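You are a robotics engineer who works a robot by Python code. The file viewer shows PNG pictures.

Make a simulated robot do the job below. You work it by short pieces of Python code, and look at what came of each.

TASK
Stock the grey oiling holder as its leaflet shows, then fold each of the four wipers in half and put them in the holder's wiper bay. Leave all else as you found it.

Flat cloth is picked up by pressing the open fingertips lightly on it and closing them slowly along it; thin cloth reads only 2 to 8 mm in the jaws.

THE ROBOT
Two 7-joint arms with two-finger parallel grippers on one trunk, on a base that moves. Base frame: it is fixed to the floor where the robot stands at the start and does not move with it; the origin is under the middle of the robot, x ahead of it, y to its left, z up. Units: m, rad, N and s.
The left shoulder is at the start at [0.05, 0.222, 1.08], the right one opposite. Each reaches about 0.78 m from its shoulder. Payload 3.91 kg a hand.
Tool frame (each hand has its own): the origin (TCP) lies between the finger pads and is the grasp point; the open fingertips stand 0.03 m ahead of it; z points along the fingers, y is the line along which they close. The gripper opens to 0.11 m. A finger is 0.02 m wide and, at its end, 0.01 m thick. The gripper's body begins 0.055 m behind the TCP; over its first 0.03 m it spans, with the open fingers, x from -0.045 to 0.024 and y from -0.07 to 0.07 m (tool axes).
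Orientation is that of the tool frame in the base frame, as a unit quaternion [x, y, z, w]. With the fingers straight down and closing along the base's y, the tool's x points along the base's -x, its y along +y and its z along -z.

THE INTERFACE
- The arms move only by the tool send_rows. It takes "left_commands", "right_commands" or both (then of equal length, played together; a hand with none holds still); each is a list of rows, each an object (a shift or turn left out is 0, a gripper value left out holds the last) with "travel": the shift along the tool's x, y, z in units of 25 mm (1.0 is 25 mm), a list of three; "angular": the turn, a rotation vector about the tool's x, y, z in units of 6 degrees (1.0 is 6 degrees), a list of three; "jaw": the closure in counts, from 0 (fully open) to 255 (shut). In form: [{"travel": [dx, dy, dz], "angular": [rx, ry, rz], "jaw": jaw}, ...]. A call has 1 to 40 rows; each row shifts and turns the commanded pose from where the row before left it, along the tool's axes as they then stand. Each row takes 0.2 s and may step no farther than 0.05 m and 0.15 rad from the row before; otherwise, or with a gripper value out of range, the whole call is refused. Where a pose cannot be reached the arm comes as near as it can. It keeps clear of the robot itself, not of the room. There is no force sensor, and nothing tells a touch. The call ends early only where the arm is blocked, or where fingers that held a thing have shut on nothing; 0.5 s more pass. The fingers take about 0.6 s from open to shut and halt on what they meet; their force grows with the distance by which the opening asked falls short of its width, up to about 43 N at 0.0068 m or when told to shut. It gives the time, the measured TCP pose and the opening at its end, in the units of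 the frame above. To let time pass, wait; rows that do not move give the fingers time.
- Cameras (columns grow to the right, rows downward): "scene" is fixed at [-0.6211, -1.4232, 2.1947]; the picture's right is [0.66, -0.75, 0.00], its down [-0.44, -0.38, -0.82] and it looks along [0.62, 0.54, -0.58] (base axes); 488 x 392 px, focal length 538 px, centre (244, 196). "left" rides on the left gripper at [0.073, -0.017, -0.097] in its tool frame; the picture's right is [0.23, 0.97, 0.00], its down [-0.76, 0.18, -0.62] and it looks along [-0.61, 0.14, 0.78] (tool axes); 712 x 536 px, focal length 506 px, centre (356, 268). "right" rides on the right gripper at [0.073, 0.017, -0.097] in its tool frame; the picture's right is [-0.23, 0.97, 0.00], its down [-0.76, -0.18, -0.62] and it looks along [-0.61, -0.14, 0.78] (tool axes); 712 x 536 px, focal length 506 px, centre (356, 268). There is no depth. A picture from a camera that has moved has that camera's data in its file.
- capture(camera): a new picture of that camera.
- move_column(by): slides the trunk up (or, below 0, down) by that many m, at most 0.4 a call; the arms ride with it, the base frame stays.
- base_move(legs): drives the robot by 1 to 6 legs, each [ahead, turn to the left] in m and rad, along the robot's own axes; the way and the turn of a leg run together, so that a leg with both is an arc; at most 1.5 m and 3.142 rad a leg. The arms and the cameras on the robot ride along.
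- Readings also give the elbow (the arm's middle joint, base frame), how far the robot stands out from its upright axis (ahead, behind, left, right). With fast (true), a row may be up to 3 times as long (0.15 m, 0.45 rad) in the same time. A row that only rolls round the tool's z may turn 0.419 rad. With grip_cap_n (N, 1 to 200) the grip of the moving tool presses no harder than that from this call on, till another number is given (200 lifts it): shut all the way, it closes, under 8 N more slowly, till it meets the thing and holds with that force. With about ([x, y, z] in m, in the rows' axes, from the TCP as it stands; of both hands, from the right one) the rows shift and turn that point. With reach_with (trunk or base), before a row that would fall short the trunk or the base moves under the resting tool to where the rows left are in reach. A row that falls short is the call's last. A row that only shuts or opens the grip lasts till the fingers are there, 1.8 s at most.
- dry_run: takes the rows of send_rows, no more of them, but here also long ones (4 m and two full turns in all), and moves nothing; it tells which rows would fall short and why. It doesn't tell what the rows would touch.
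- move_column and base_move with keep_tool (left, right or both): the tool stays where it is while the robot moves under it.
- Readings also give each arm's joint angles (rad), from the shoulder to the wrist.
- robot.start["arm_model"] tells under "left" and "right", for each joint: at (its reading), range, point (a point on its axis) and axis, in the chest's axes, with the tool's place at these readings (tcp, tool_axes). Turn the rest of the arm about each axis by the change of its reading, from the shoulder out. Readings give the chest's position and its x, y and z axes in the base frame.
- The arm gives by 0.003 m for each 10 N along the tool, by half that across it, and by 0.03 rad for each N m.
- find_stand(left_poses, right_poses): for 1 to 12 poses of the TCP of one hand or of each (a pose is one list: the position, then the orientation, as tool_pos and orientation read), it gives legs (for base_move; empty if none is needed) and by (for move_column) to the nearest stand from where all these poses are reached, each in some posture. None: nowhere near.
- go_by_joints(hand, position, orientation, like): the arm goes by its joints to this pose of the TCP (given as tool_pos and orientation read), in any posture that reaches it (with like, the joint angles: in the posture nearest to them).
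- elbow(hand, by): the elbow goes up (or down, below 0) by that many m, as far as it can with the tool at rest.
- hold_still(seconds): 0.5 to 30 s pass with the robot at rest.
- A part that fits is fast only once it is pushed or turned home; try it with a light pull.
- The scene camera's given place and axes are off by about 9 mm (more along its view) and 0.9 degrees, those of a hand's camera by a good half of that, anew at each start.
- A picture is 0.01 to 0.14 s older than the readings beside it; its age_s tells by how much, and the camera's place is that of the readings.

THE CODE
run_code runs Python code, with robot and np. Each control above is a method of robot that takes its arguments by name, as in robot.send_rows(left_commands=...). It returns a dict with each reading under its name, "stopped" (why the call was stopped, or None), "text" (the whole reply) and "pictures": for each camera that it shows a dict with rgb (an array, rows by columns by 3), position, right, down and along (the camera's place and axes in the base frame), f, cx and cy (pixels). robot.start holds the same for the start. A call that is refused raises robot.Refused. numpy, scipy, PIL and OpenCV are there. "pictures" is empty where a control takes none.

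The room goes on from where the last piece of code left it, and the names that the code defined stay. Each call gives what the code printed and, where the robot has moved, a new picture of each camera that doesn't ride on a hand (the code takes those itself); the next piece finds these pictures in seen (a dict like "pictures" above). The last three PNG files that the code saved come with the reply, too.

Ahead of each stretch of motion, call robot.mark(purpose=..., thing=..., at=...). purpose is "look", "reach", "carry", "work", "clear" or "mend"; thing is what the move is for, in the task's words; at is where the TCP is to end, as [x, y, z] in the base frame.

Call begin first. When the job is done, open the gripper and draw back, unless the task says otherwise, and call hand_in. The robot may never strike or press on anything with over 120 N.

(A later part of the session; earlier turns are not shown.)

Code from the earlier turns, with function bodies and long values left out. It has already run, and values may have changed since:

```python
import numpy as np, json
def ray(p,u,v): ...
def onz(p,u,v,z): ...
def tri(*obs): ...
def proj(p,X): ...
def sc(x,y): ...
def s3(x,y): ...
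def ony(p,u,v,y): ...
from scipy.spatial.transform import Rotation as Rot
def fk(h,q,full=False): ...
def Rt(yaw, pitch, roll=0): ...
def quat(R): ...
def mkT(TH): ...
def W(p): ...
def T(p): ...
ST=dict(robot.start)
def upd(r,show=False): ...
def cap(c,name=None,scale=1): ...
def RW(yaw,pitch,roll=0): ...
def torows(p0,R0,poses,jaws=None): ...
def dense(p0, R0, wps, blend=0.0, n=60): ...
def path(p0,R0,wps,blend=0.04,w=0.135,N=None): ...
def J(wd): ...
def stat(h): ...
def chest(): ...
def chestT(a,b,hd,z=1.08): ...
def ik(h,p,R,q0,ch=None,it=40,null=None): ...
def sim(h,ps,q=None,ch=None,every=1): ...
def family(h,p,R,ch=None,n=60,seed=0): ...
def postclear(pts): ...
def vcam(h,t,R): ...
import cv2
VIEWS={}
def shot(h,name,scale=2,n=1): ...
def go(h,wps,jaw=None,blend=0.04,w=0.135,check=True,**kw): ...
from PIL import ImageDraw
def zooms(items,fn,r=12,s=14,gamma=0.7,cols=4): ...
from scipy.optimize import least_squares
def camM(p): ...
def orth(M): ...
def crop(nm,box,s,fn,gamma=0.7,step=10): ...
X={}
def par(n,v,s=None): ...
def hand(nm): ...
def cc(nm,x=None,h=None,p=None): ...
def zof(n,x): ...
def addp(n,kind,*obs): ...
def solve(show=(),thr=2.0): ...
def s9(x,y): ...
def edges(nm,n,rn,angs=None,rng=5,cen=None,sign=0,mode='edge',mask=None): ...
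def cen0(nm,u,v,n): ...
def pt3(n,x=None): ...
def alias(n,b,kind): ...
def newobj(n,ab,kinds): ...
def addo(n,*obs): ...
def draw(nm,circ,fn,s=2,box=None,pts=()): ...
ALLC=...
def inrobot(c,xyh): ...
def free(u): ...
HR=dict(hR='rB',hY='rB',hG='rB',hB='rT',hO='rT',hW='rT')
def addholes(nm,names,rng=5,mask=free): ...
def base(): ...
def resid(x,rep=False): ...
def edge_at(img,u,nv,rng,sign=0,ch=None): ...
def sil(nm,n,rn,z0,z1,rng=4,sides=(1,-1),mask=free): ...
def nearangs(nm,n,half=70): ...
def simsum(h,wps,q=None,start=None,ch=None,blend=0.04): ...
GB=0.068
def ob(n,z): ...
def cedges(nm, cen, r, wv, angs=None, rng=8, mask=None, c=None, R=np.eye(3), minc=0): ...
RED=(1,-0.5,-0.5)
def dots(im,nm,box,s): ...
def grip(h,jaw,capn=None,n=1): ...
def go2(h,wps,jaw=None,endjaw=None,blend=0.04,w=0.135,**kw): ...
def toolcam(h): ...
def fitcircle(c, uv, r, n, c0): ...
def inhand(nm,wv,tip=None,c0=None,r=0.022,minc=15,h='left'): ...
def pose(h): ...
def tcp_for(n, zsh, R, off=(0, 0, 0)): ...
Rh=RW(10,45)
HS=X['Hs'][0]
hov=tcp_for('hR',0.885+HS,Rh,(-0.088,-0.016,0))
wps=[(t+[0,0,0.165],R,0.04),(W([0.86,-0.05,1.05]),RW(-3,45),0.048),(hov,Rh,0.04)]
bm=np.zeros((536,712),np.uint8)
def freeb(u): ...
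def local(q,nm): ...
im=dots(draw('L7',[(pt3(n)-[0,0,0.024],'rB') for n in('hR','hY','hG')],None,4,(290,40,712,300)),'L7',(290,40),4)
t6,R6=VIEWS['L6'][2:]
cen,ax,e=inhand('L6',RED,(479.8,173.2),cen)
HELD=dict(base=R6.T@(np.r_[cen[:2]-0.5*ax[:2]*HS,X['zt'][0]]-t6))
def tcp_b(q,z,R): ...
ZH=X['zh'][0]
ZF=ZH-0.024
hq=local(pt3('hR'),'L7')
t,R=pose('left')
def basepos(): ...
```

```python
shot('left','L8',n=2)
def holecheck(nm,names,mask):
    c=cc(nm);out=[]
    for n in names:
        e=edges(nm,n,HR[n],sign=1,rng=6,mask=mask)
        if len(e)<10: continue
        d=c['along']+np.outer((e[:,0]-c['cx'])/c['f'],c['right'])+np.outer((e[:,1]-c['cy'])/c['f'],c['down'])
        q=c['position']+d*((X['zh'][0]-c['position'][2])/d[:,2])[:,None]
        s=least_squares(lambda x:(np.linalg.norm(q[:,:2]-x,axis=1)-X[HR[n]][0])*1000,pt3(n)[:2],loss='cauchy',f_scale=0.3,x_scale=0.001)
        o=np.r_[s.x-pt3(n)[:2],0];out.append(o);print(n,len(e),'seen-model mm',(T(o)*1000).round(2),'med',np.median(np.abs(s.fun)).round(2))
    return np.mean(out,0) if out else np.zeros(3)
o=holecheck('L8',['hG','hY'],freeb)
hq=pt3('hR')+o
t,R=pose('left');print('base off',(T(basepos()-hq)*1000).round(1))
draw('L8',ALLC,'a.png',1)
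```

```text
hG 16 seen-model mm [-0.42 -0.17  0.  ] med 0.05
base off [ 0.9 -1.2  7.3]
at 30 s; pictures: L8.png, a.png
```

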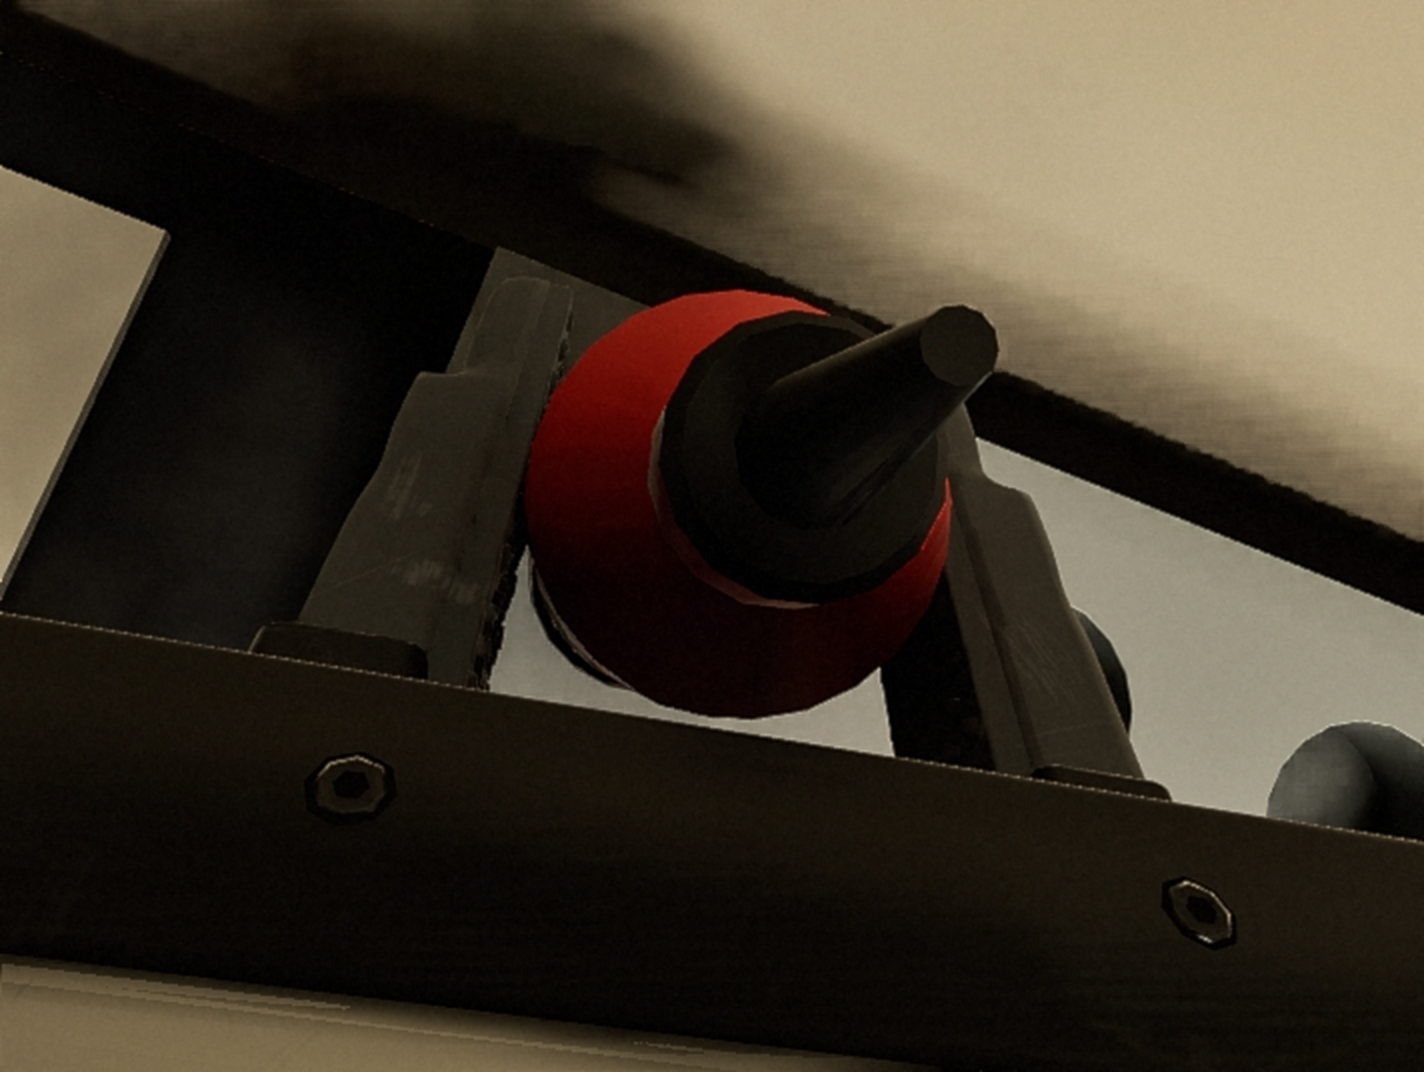

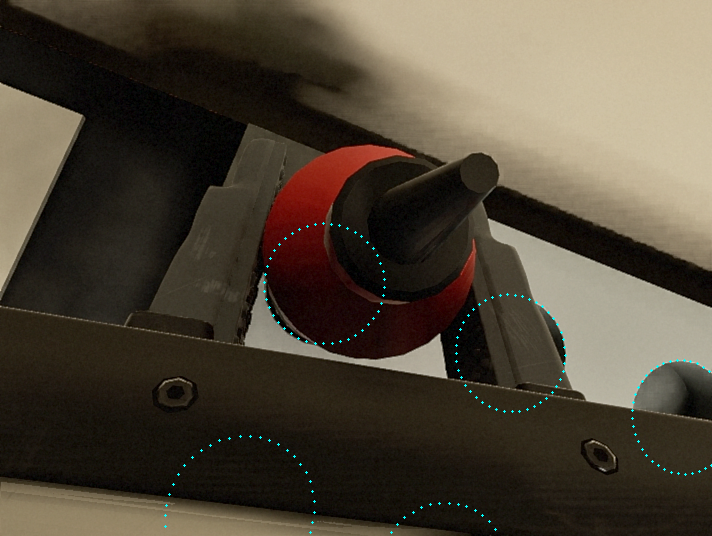

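```python
go2('left',[(tcp_b(hq,ZH+0.004,R),R,0.004),(tcp_b(hq,ZH-0.007,R),R,0.006)],blend=0)
print('base off',(T(basepos()-hq)*1000).round(1))
shot('left','L9',1)
```

```text
left 3 rows; off [-0.2  0.2 -0.6] mm 0.11 deg
left T [1.0069 0.1973 0.9056] z-axis [ 0.6958  0.1235 -0.7075] x-axis [0.6968 0.123  0.7067] grip 0.0432 elbow [0.6031 0.272  1.066 ] q [2.14, 1.648, -2.225, 1.45, -2.143, 0.862, 0.812] chest [ 0.2706 -0.1309  1.0803]
base off [-0.3  0.2 -7.6]
at 31 s; pictures: scene, L9.png
```

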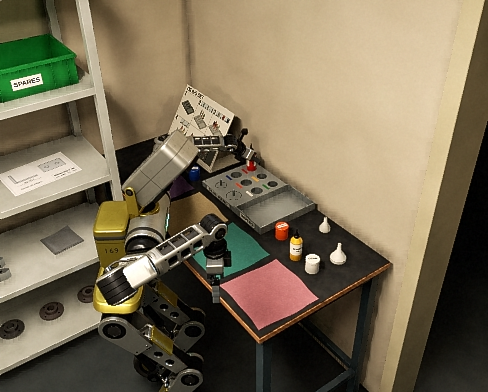

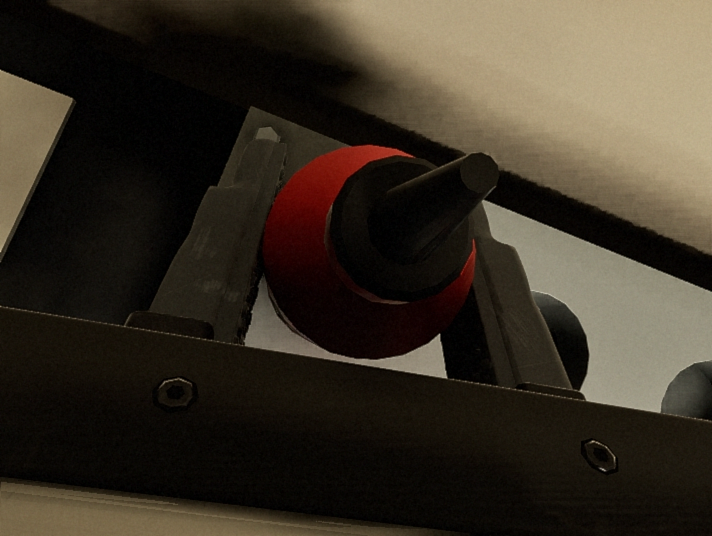

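```python
t,R=pose('left')
go2('left',[(tcp_b(hq,ZF-0.0012,R),R,0.009)])
print('base off',(T(basepos()-hq)*1000).round(1))
shot('left','L10',1)
```

```text
left 2 rows; off [-0.1  0.2  1.1] mm 0.16 deg
left T [1.0071 0.1974 0.8891] z-axis [ 0.6974  0.122  -0.7062] x-axis [0.6953 0.1235 0.708 ] grip 0.0432 elbow [0.6055 0.2705 1.067 ] q [2.103, 1.635, -2.255, 1.438, -2.155, 0.805, 0.857] chest [ 0.2703 -0.131   1.0803]
base off [  0.    0.1 -24.1]
at 31 s; pictures: scene, L10.png
```

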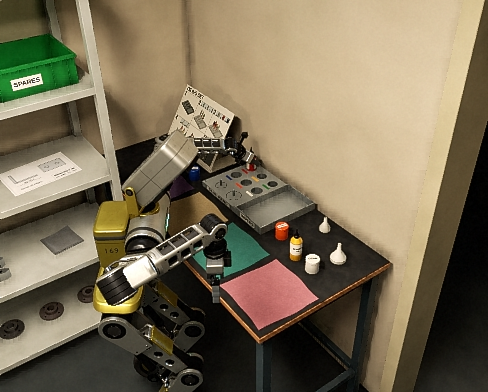

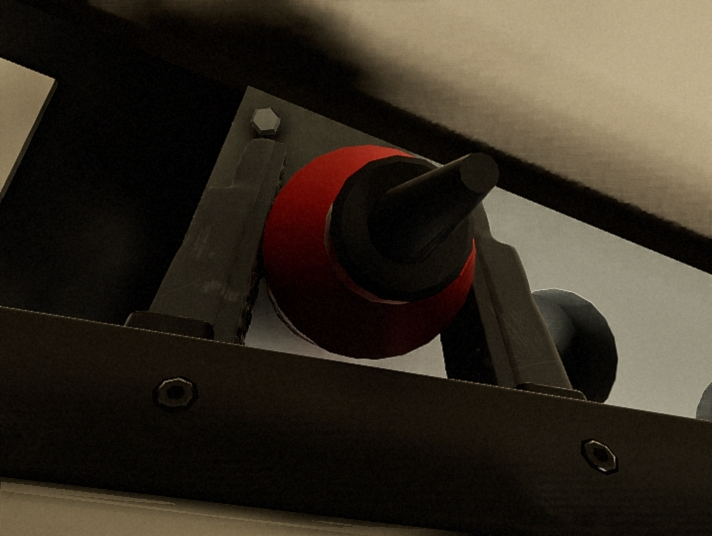

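```python
ZT=X['zt'][0]
t,R=pose('left')
back=t-0.085*R[:,2]+[0,0,0.02]
robot.mark(purpose='clear',thing='red oil bottle',at=back.tolist())
grip('left',J(0.066))
Rg=RW(-30,45);g=ob('bY',ZT+GB);pre=g-0.035*Rg[:,2]+[0,0,0.03]
wps=[(back,R,0.035),(g-0.10*Rg[:,2]+[0,0,0.04],Rg,0.048),(pre,Rg,0.03)]
q,s=simsum('left',wps)
p0,R0=pose('left');ps=path(p0,R0,wps);rows=torows(p0,R0,ps)
print(robot.dry_run(left_commands=rows)['text'])
robot.mark(purpose='reach',thing='yellow oil bottle',at=g.tolist())
go2('left',wps)
shot('left','L11',n=2);draw('L11',ALLC,'a.png',2,pts=[pt3('bYHn')])
```

```text
left grip 0.0662 T [1.0071 0.1974 0.888 ]
  n 17 err 0.0001 [ 1.9   0.43 -1.99  1.82 -2.17  1.19  1.66] elb [ 0.717 -0.034  1.163] minz 1.039 post 0.171 lim 0.24
every row is in reach
left 17 rows; off [-1.  -0.3  0.5] mm 0.36 deg
left T [ 0.7673 -0.3689  0.9403] z-axis [ 0.6082 -0.3522 -0.7114] x-axis [ 0.6169 -0.3542  0.7028] grip 0.0662 elbow [ 0.7236 -0.0288  1.141 ] q [1.819, 0.463, -1.881, 1.822, -2.211, 1.262, 1.609] chest [ 0.2703 -0.1308  1.0797]
at 36 s; pictures: scene, L11.png, a.png
```

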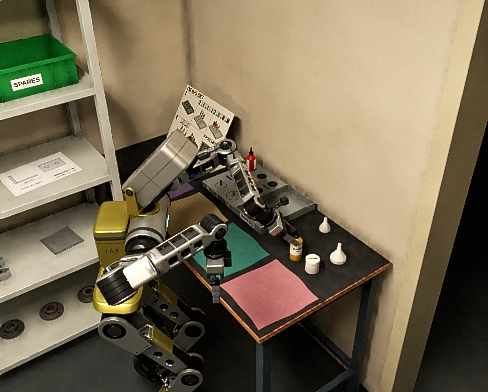

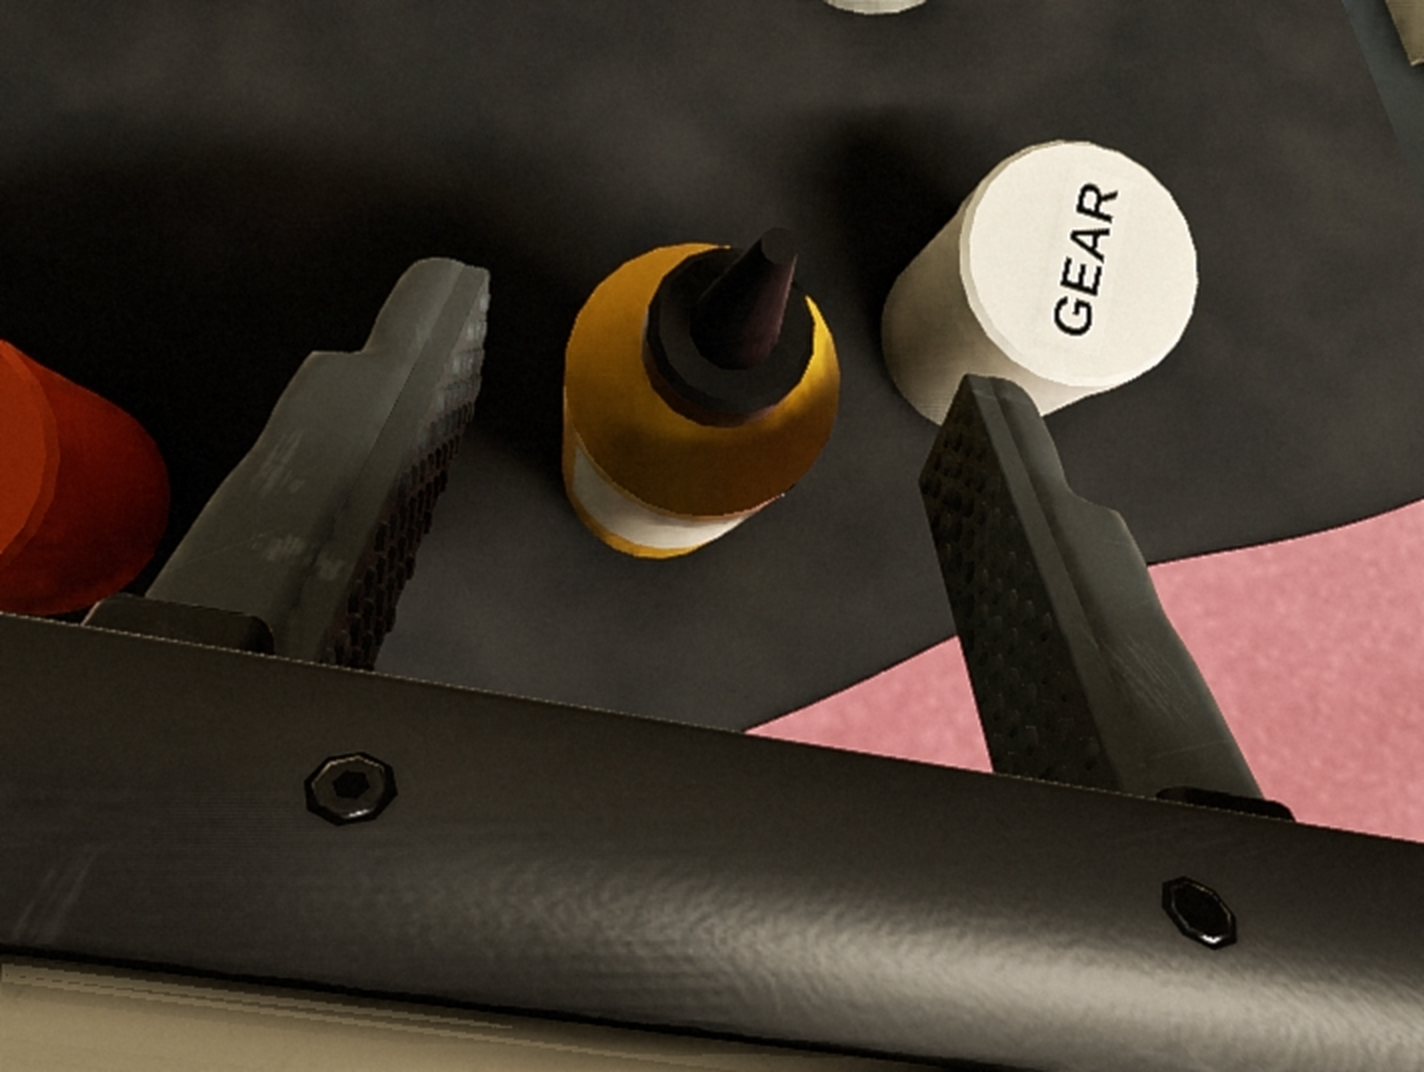

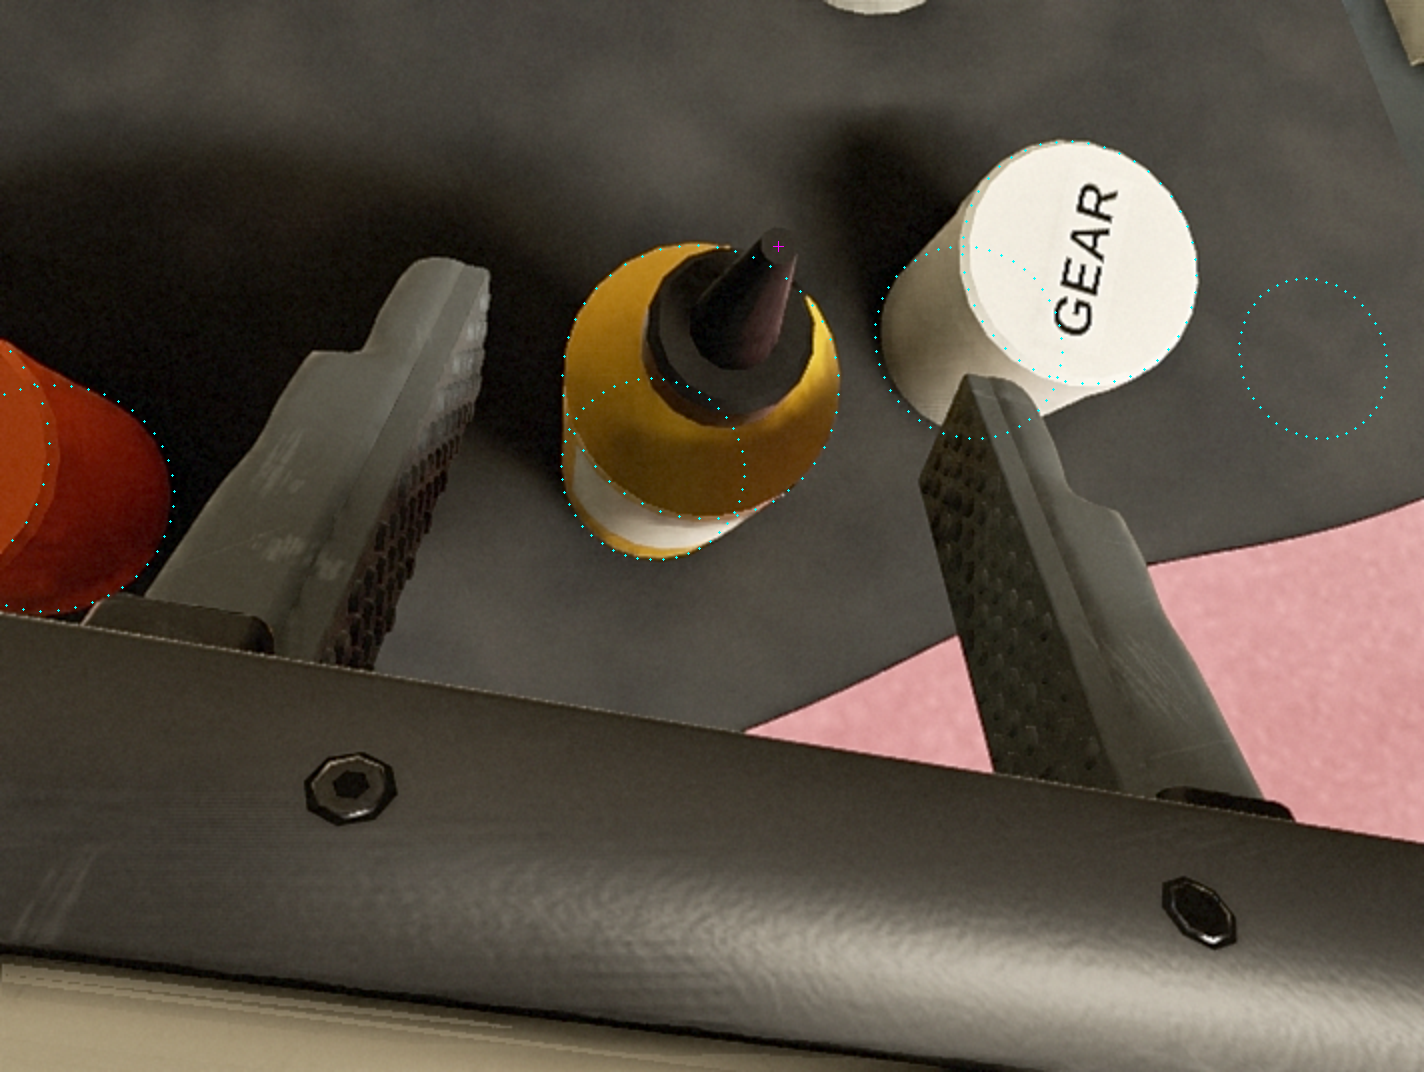

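```python
tc=toolcam('left')
for uv in [(488,270),(430,258),(360,351),(311,352),(235,465),(145,595),(85,625),(1120,513),(1075,495),(1258,795)]:
    o,d=ray(tc,uv[0]/2,uv[1]/2);print(uv,o+d*(0.01-o[0])/d[0])
go2('left',[(g,Rg,0.022)],endjaw=255)
shot('left','L12',n=2)
YEL=(0.6,0.4,-1)
cen,ax,e=inhand('L12',YEL,None,pt3('bYHs'),minc=8)
draw('L12',[(cen,0.022)],'a.png',2,pts=[cen+[0,0,X['Hn'][0]-HS]])
```

```text
(488, 270) [ 0.01   -0.0337  0.0293]
(430, 258) [ 0.01   -0.0412  0.0292]
(360, 351) [ 0.01   -0.0428  0.0028]
(311, 352) [ 0.01   -0.0474  0.0006]
(235, 465) [ 0.01   -0.0473 -0.0211]
(145, 595) [ 0.01   -0.0474 -0.0391]
(85, 625) [ 0.01   -0.05   -0.0431]
(1120, 513) [0.01   0.0474 0.0007]
(1075, 495) [0.01   0.0422 0.0027]
(1258, 795) [ 0.01    0.0469 -0.0408]
left 5 rows; off [0.2 0.6 0.7] mm 0.37 deg
left T [ 0.7899 -0.3803  0.8857] z-axis [ 0.6127 -0.3582 -0.7044] x-axis [ 0.6083 -0.3553  0.7098] grip 0.0435 elbow [ 0.7247 -0.0419  1.11  ] q [1.709, 0.426, -1.946, 1.705, -2.33, 1.154, 1.632] chest [ 0.2704 -0.131   1.0792]
shoulder T [ 0.79   -0.3805  0.9038] tool [ 0.013   0.0001 -0.0126] med 0.3 50
at 38 s; pictures: scene, L12.png, a.png
```

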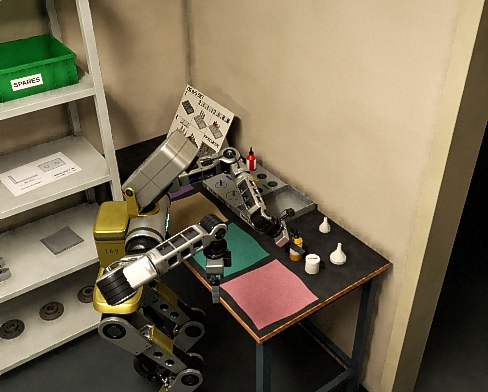

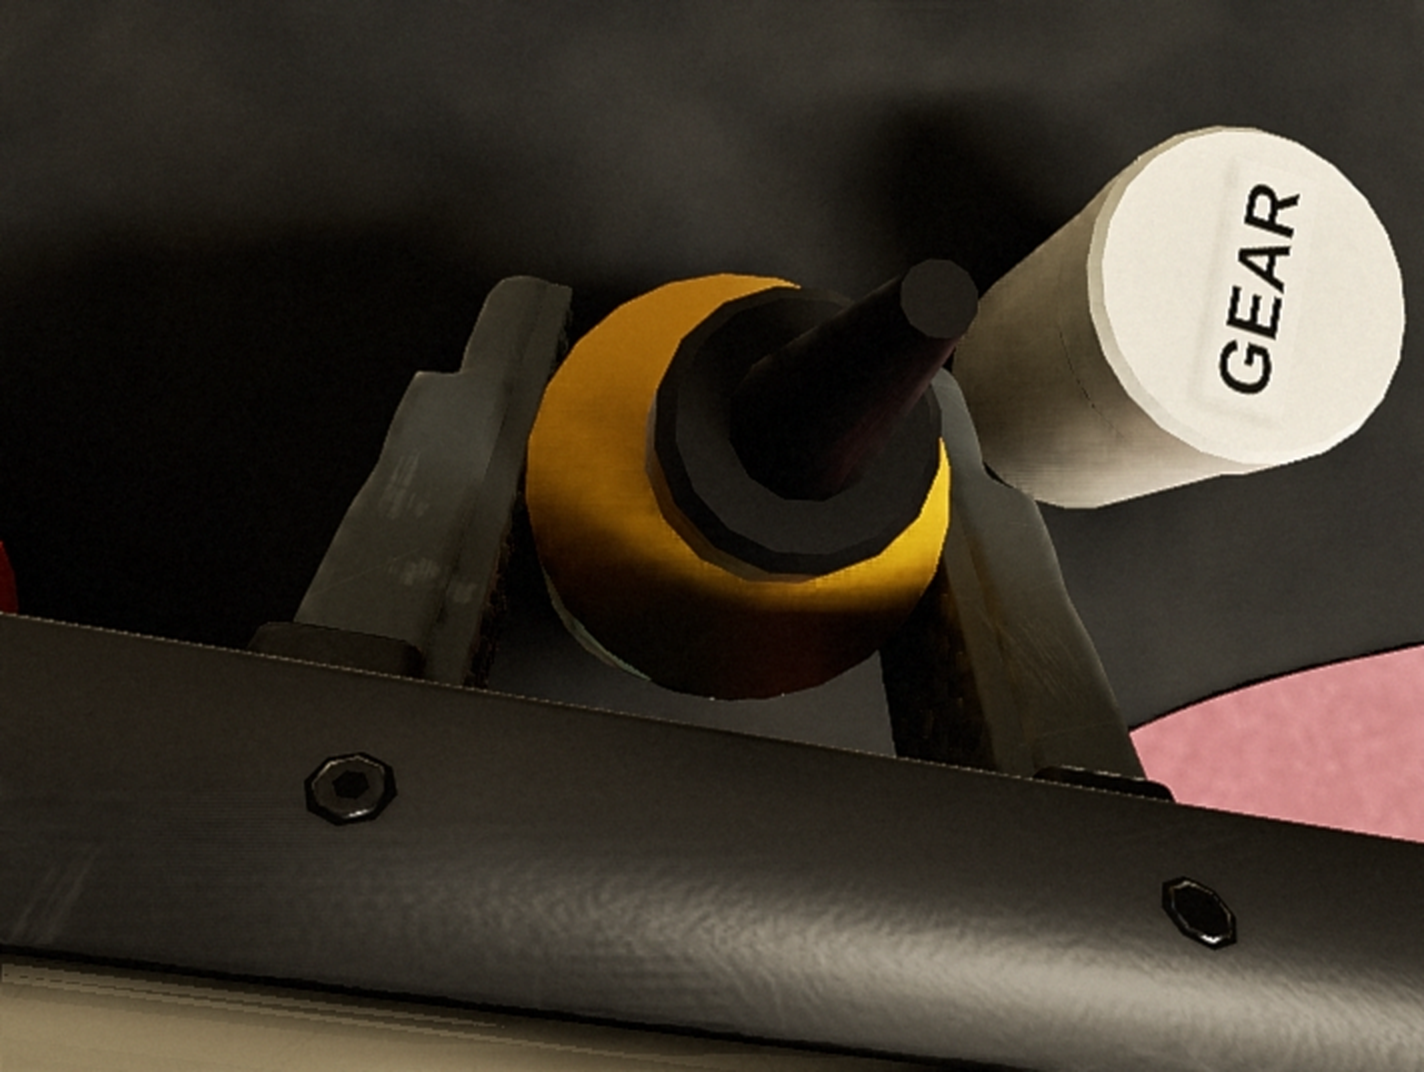

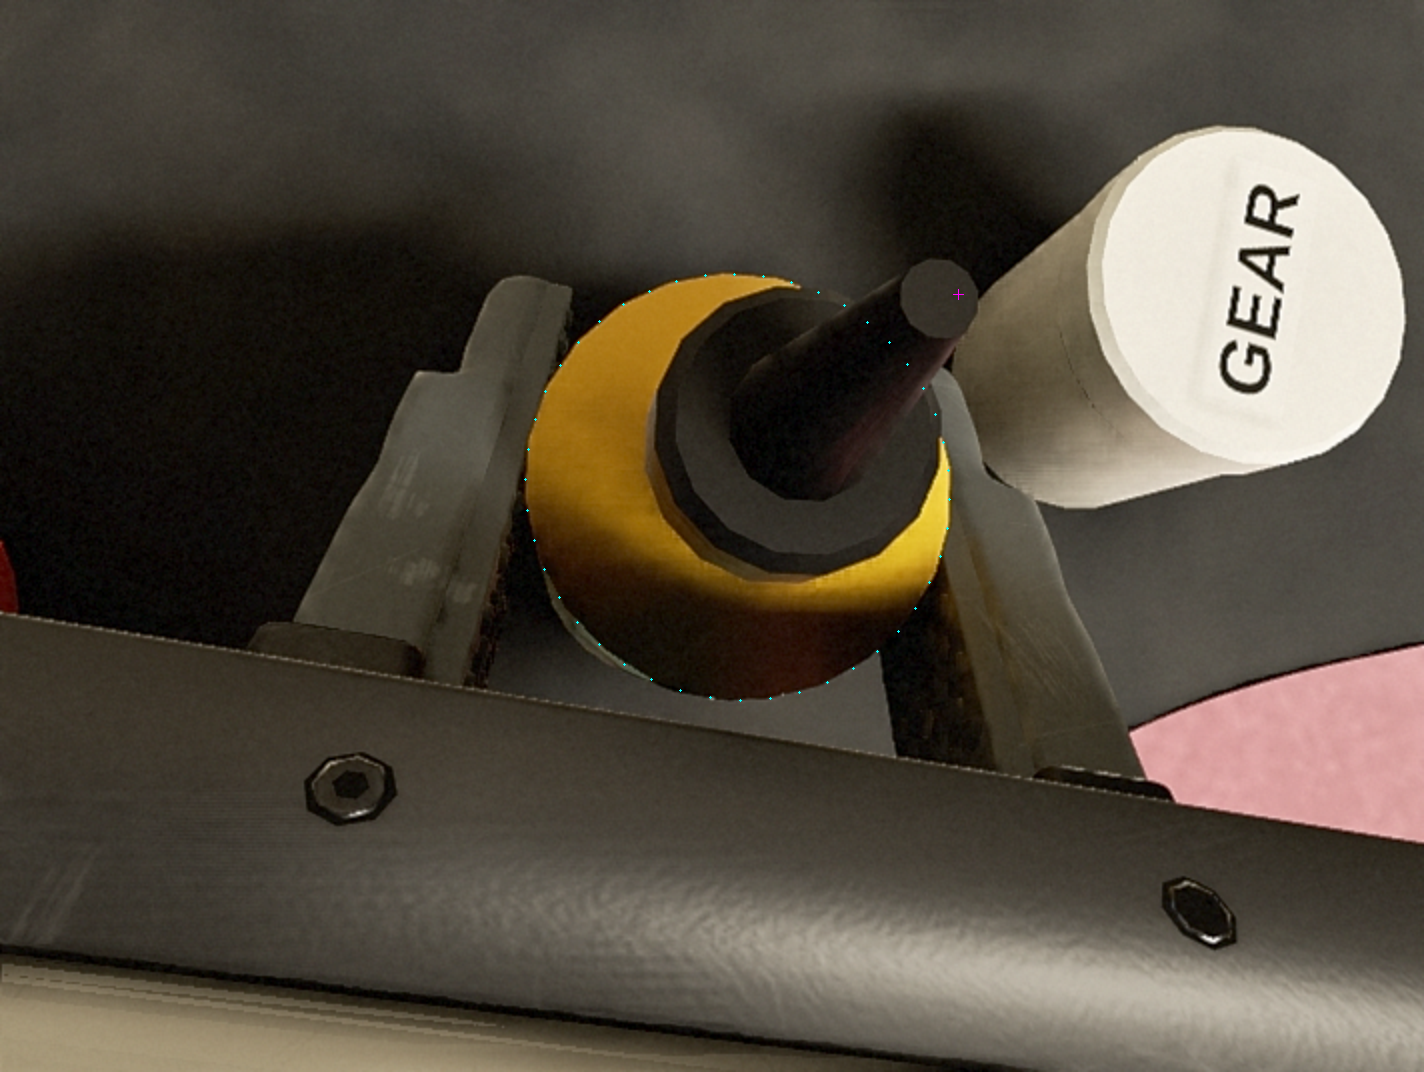

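```python
t,R=pose('left');HELD=dict(base=R.T@(np.r_[cen[:2],ZT]-t))
def turned(R,dyaw): return Rot.from_euler('z',dyaw,degrees=True).as_matrix()@R
Rh=turned(R,33);hq=pt3('hY')+W([-0.0004,-0.0002,0])
wps=[(t+[0,0,0.095],R,0.035),(tcp_b(hq,0.905,Rh)-W([0.075,0.01,0]),Rh,0.048),(tcp_b(hq,ZH+0.035,Rh),Rh,0.035),(tcp_b(hq,ZH+0.007,Rh),Rh,0.015)]
simsum('left',wps,blend=0.05)
robot.mark(purpose='carry',thing='yellow oil bottle',at=tcp_b(hq,ZF,Rh).tolist())
go2('left',wps,blend=0.05)
shot('left','L13',n=2);o=holecheck('L13',['hG'],freeb)
print('base off',(T(basepos()-hq)*1000).round(1));draw('L13',ALLC,'a.png',1)
```

```text
n 17 err 0.0000 [ 2.01  1.55 -2.1   1.57 -2.15  0.9   0.89] elb [0.624 0.257 1.08 ] minz 1.061 post 0.195 lim 0.39
left 17 rows; off [-1.3  0.5 -0.2] mm 0.22 deg
left T [1.0041 0.1171 0.9202] z-axis [ 0.7081  0.0345 -0.7052] x-axis [0.7043 0.0369 0.709 ] grip 0.0435 elbow [0.622  0.2581 1.079 ] q [1.904, 1.559, -1.991, 1.571, -2.15, 0.901, 0.888] chest [ 0.2705 -0.1309  1.0795]
hG 18 seen-model mm [-0.47 -0.52  0.  ] med 0.08
base off [-1.4  0.4  6.8]
at 42 s; pictures: scene, L13.png, a.png
```

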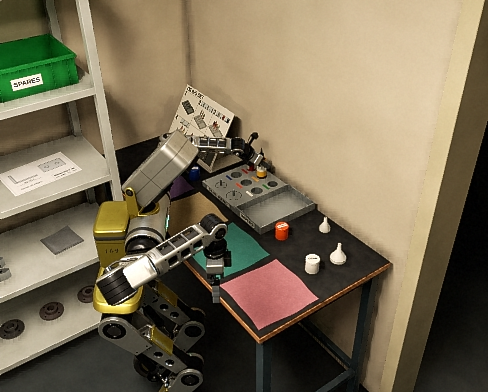

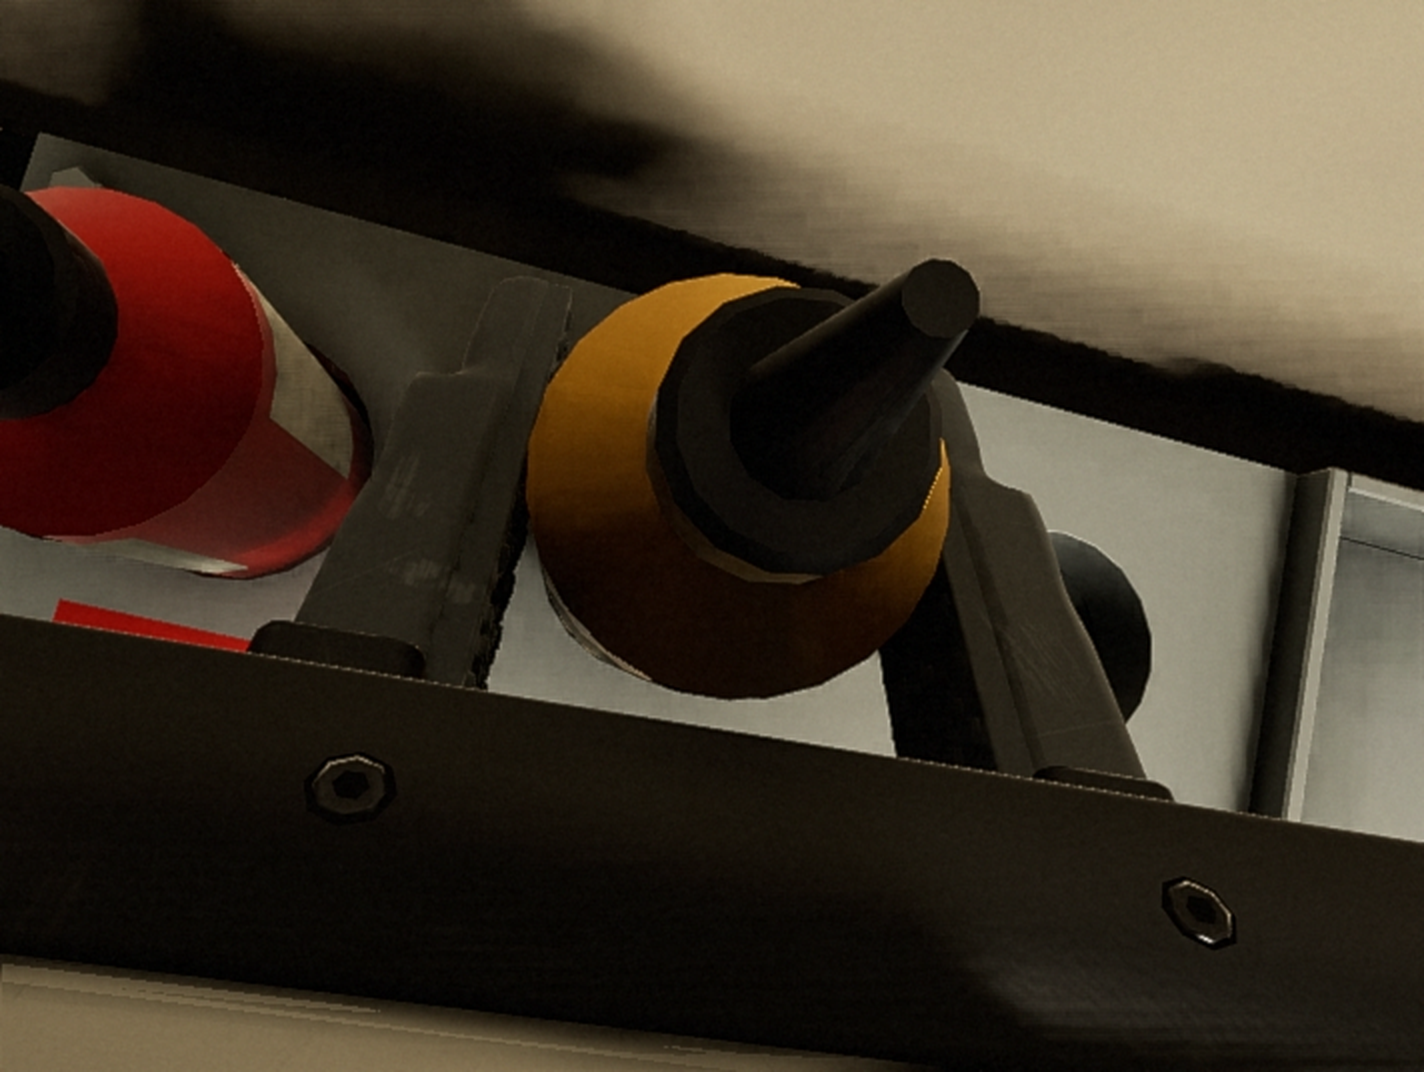

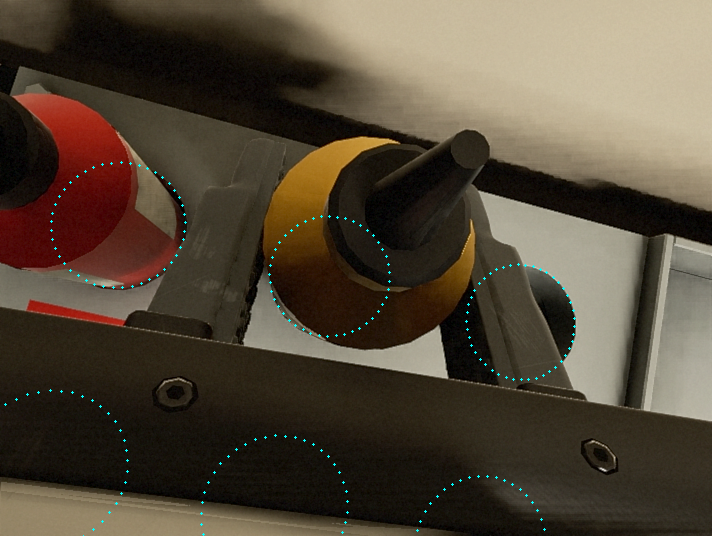

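```python
def insert(hq,zf=None,press=0.001):
    zf=ZF if zf is None else zf
    t,R=pose('left')
    go2('left',[(tcp_b(hq,ZH+0.004,R),R,0.004),(tcp_b(hq,ZH-0.007,R),R,0.006)],blend=0)
    e=T(basepos()-np.r_[hq[:2],ZH-0.007]);t2,R2=pose('left');da=np.degrees(Rot.from_matrix(R.T@R2).magnitude())
    print('entry off',(e*1000).round(1),da.round(2))
    if abs(e[2])>0.0015 or da>0.6: print('NOT FREE');return False
    go2('left',[(tcp_b(hq,zf-press,R2),R2,0.009)])
    print('seat off',(T(basepos()-np.r_[hq[:2],zf])*1000).round(1));return True
hq=pt3('hY')+o
insert(hq)
shot('left','L14',1)
t,R=pose('left');back=t-0.085*R[:,2]+[0,0,0.02]
for yw in(30,45,60,75):
    Rg=RW(yw,45);g=ob('bG',ZT+GB);pre=g-0.035*Rg[:,2]+[0,0,0.03]
    simsum('left',[(back,R,0.035),(W([0.79,0.2,1.0]),RW(yw*0.6,45),0.048),(g-0.10*Rg[:,2]+[0,0,0.04],Rg,0.048),(pre,Rg,0.03),(g,Rg)])
```

```text
left 3 rows; off [0.3 0.6 0.3] mm 0.16 deg
left T [1.0058 0.117  0.9067] z-axis [ 0.7079  0.0371 -0.7053] x-axis [0.7043 0.038  0.7089] grip 0.0435 elbow [0.6244 0.2567 1.079 ] q [1.873, 1.548, -2.007, 1.559, -2.166, 0.86, 0.92] chest [ 0.2706 -0.1309  1.0795]
entry off [0.3 0.7 0.3] 0.16
left 3 rows; off [-0.3 -0.6  1.2] mm 0.16 deg
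left T [1.0051 0.1157 0.8896] z-axis [ 0.7081  0.0345 -0.7052] x-axis [0.7043 0.0369 0.709 ] grip 0.0435 elbow [0.6271 0.2543 1.078 ] q [1.833, 1.538, -2.028, 1.552, -2.197, 0.812, 0.97] chest [ 0.2702 -0.131   1.0795]
seat off [-0.3 -0.7  0.2]
  n 15 err 0.0001 [ 2.26  2.5  -1.7   1.69 -2.29  1.15  0.26] elb [0.401 0.283 0.933] minz 0.933 post 0.088 lim 0.03
  n 15 err 0.0001 [ 2.13  2.44 -1.78  1.74 -2.46  1.18  0.72] elb [0.404 0.298 0.963] minz 0.963 post 0.087 lim 0.10
  n 15 err 0.0000 [ 2.06  2.34 -1.84  1.73 -2.58  1.32  1.09] elb [0.425 0.307 0.984] minz 0.984 post 0.087 lim 0.21
  n 16 err 0.0000 [ 2.01  2.22 -1.88  1.66 -2.6   1.49  1.39] elb [0.455 0.313 1.004] minz 1.004 post 0.088 lim 0.07
at 44 s; pictures: scene, L14.png
```

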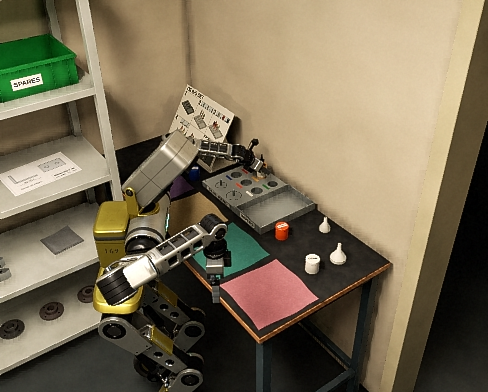

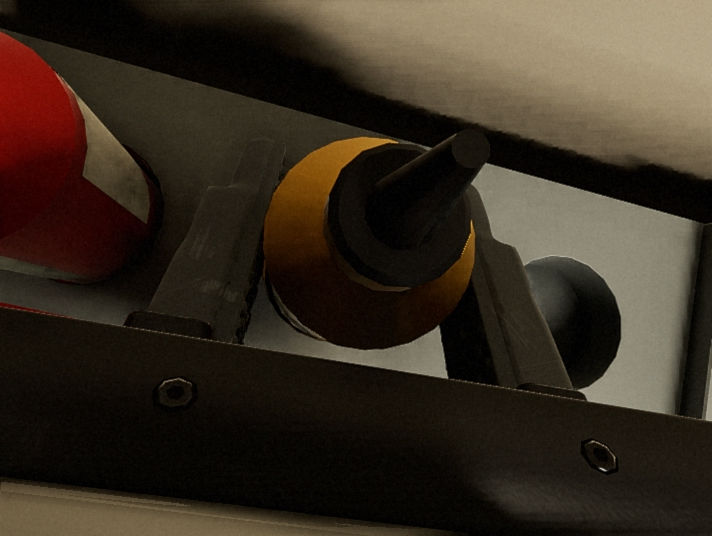

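```python
for yw,pt in[(60,45),(60,35),(70,35)]:
    Rg=RW(yw,pt);g=ob('bG',ZT+GB);print(yw,pt)
    last=None
    for q,pts in family('left',g,Rg,n=40):
        if q[5]>0 and (last is None or abs(pts[3][2]-last)>0.025): print(np.round(q,2),pts[3].round(3),'%.3f'%postclear(pts));last=pts[3][2]
Rg=RW(60,45)
p0,R0=pose('left');pre=g-0.035*Rg[:,2]+[0,0,0.03]
sim('left',path(p0,R0,[(back,R0,0.035),(W([0.79,0.22,1.0]),RW(45,45),0.048),(g-0.08*Rg[:,2]+[0,0,0.05],Rg,0.048),(pre,Rg,0.03),(g,Rg)]))
```

```text
60 45
[ 0.35  0.54  1.46  1.73  2.81  1.48 -0.06] [0.603 0.117 0.85 ] 0.279
[-0.61  0.71  1.3   1.73 -2.82  1.48  0.76] [0.454 0.264 0.901] 0.137
[ 0.92  0.52  1.61  1.73  2.48  1.24 -0.51] [0.692 0.051 0.928] 0.286
[ 1.19  0.54  1.68  1.73  2.37  1.08 -0.71] [0.719 0.038 0.986] 0.286
[ 1.89  2.31 -1.82  1.73 -2.5   1.25  1.2 ] [0.422 0.316 1.017] 0.083
[ 1.66  2.27 -1.79  1.73 -2.42  1.15  1.33] [0.424 0.322 1.059] 0.078
[-0.61  2.36 -1.3   1.73  2.73  0.24 -2.26] [0.658 0.145 1.239] 0.286
60 35
[ 0.39  0.65  1.45  1.62  2.79  1.65 -0.07] [0.618 0.137 0.872] 0.282
[-0.46  0.77  1.34  1.62 -2.79  1.65  0.6 ] [0.49  0.255 0.897] 0.155
[ 1.06  0.62  1.59  1.62  2.29  1.33 -0.53] [0.708 0.068 0.966] 0.293
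[-1.12  0.87  1.37  1.62 -2.36  1.4   1.  ] [0.44  0.312 0.999] 0.088
[ 1.34  0.63  1.65  1.62  2.12  1.14 -0.68] [0.728 0.058 1.026] 0.293
[ 1.66  2.23 -1.71  1.62 -2.18  1.21  1.15] [0.436 0.323 1.062] 0.077
[-0.36  2.31 -1.35  1.62  0.49  0.07 -0.2 ] [0.624 0.178 1.253] 0.275
70 35
[0.52 0.63 1.42 1.59 2.58 1.6  0.03] [0.64  0.119 0.883] 0.303
[-0.49  0.81  1.29  1.59 -2.83  1.7   0.81] [0.495 0.263 0.909] 0.150
[ 1.02  0.59  1.55  1.59  2.21  1.31 -0.28] [0.705 0.065 0.957] 0.312
[ 1.18  0.59  1.59  1.59  2.1   1.2  -0.36] [0.719 0.055 0.989] 0.312
[ 1.36  0.6   1.64  1.59  1.99  1.06 -0.44] [0.729 0.05  1.03 ] 0.312
[ 1.64  2.17 -1.71  1.59 -2.2   1.31  1.34] [0.453 0.323 1.067] 0.080
[-0.7   2.38 -1.3   1.59  0.98  0.2  -0.31] [0.671 0.132 1.23 ] 0.309
0 err 0.0000 q [ 1.89  1.61 -1.98  1.66 -2.2   0.93  0.94] elb [0.611 0.267 1.074] post 0.221
1 err 0.0000 q [ 1.94  1.67 -1.92  1.76 -2.19  1.04  0.9 ] elb [0.597 0.276 1.069] post 0.204
2 err 0.0000 q [ 1.98  1.74 -1.86  1.86 -2.18  1.15  0.87] elb [0.58  0.286 1.062] post 0.184
3 err 0.0000 q [ 2.    1.79 -1.82  1.96 -2.24  1.3   0.99] elb [0.568 0.292 1.056] post 0.172
4 err 0.0000 q [ 2.01  1.85 -1.79  2.05 -2.28  1.43  1.08] elb [0.553 0.298 1.049] post 0.156
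5 err 0.0000 q [ 2.01  1.91 -1.76  2.13 -2.31  1.55  1.16] elb [0.539 0.303 1.042] post 0.142
6 err 0.0000 q [ 2.02  1.96 -1.72  2.19 -2.33  1.68  1.23] elb [0.525 0.306 1.036] post 0.130
7 err 0.0000 q [ 2.02  2.01 -1.68  2.24 -2.34  1.79  1.29] elb [0.512 0.309 1.03 ] post 0.119
8 err 0.0000 q [ 2.02  2.07 -1.64  2.25 -2.36  1.86  1.3 ] elb [0.494 0.312 1.023] post 0.106
9 err 0.0000 q [ 2.02  2.17 -1.6   2.21 -2.39  1.82  1.22] elb [0.467 0.314 1.013] post 0.091
10 err 0.0000 q [ 2.01  2.25 -1.57  2.14 -2.41  1.78  1.15] elb [0.446 0.314 1.007] post 0.086
11 err 0.0000 q [ 2.01  2.3  -1.54  2.04 -2.44  1.72  1.08] elb [0.431 0.313 1.003] post 0.087
12 err 0.0000 q [ 2.    2.33 -1.57  1.96 -2.47  1.64  1.05] elb [0.423 0.312 1.   ] post 0.088
13 err 0.0000 q [ 2.01  2.34 -1.63  1.9  -2.5   1.55  1.05] elb [0.421 0.311 0.996] post 0.089
14 err 0.0000 q [ 2.03  2.34 -1.72  1.83 -2.53  1.45  1.07] elb [0.421 0.309 0.991] post 0.091
15 err 0.0000 q [ 2.06  2.34 -1.84  1.73 -2.57  1.32  1.09] elb [0.424 0.307 0.984] post 0.092
at 44 s; pictures: none, as the robot has not moved
```

```python
c,C=chest();print(ST['stands out'],C.T@(np.array(ST['left_elbow'])-c),ST['trunk travel left (down, up)'])
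ch=chestT(0.2702,-0.131,-45)
t,R=pose('left');q,e,pts=ik('left',t,R,ST['left_joint angles'],ch);print(np.round(q,2),e)
for yw in(45,60,75):
    Rg=RW(yw,45);g=ob('bG',ZT+GB);pre=g-0.035*Rg[:,2]+[0,0,0.03]
    simsum('left',[(back,R,0.035),(W([0.79,0.22,1.0]),RW(yw*0.7,45),0.048),(g-0.08*Rg[:,2]+[0,0,0.05],Rg,0.048),(pre,Rg,0.03),(g,Rg)],q=q,ch=ch)
```

```text
[0.51, 0.29, 0.66, 0.55] [ 0.0799  0.5191 -0.0016] [-0.322, 0.161]
[ 1.88  1.89 -1.96  1.64 -2.23  0.88  0.83] 2.3654249709832053e-05
  n 14 err 0.0153 [ 2.78  2.54 -1.32  1.61 -2.83  1.5  -0.03] elb [0.533 0.183 0.863] minz 0.863 post 0.120 lim 0.03
  n 15 err 0.0160 [ 2.48  2.54 -1.53  1.62 -2.83  1.47  0.57] elb [0.492 0.224 0.897] minz 0.895 post 0.119 lim 0.03
  n 16 err 0.0000 [ 1.95  2.48 -1.72  1.63 -2.61  1.42  1.27] elb [0.457 0.277 0.995] minz 0.995 post 0.119 lim 0.09
at 44 s; pictures: none, as the robot has not moved
```

```python
shot('scene','S2',n=4)
c=cc('S2');e=np.array(ST['right_elbow']);u=proj(c,e);z=(e-c['position'])@c['along']
box=(int(u[0])-45,int(u[1])-45,int(u[0])+45,int(u[1])+45);im=crop('S2',box,10,None);d=ImageDraw.Draw(im);uu=(u-box[:2])*10
for r in(0.045,0.06,0.075):
    rr=r*c['f']/z*10;d.ellipse([uu[0]-rr,uu[1]-rr,uu[0]+rr,uu[1]+rr],outline=(0,255,255))
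im.save('a.png')
# post edges from the first left picture and the scene
cl=cc('left')
for nm,(u,v) in {'foot near corner':(503,8.7),'foot far corner':(492,25)}.items(): print(nm,T(onz(cl,u,v,0)))
o,d=ray(cl,712,293);print([T(o+d*t).round(3) for t in(0.45,0.5,0.55,0.6)])
```

```text
foot near corner [0.399  0.3917 0.    ]
foot far corner [0.4337 0.3902 0.    ]
[array([0.432, 0.379, 0.844]), array([0.443, 0.416, 0.813]), array([0.455, 0.453, 0.782]), array([0.466, 0.491, 0.75 ])]
at 44 s; pictures: S2.png, a.png
```

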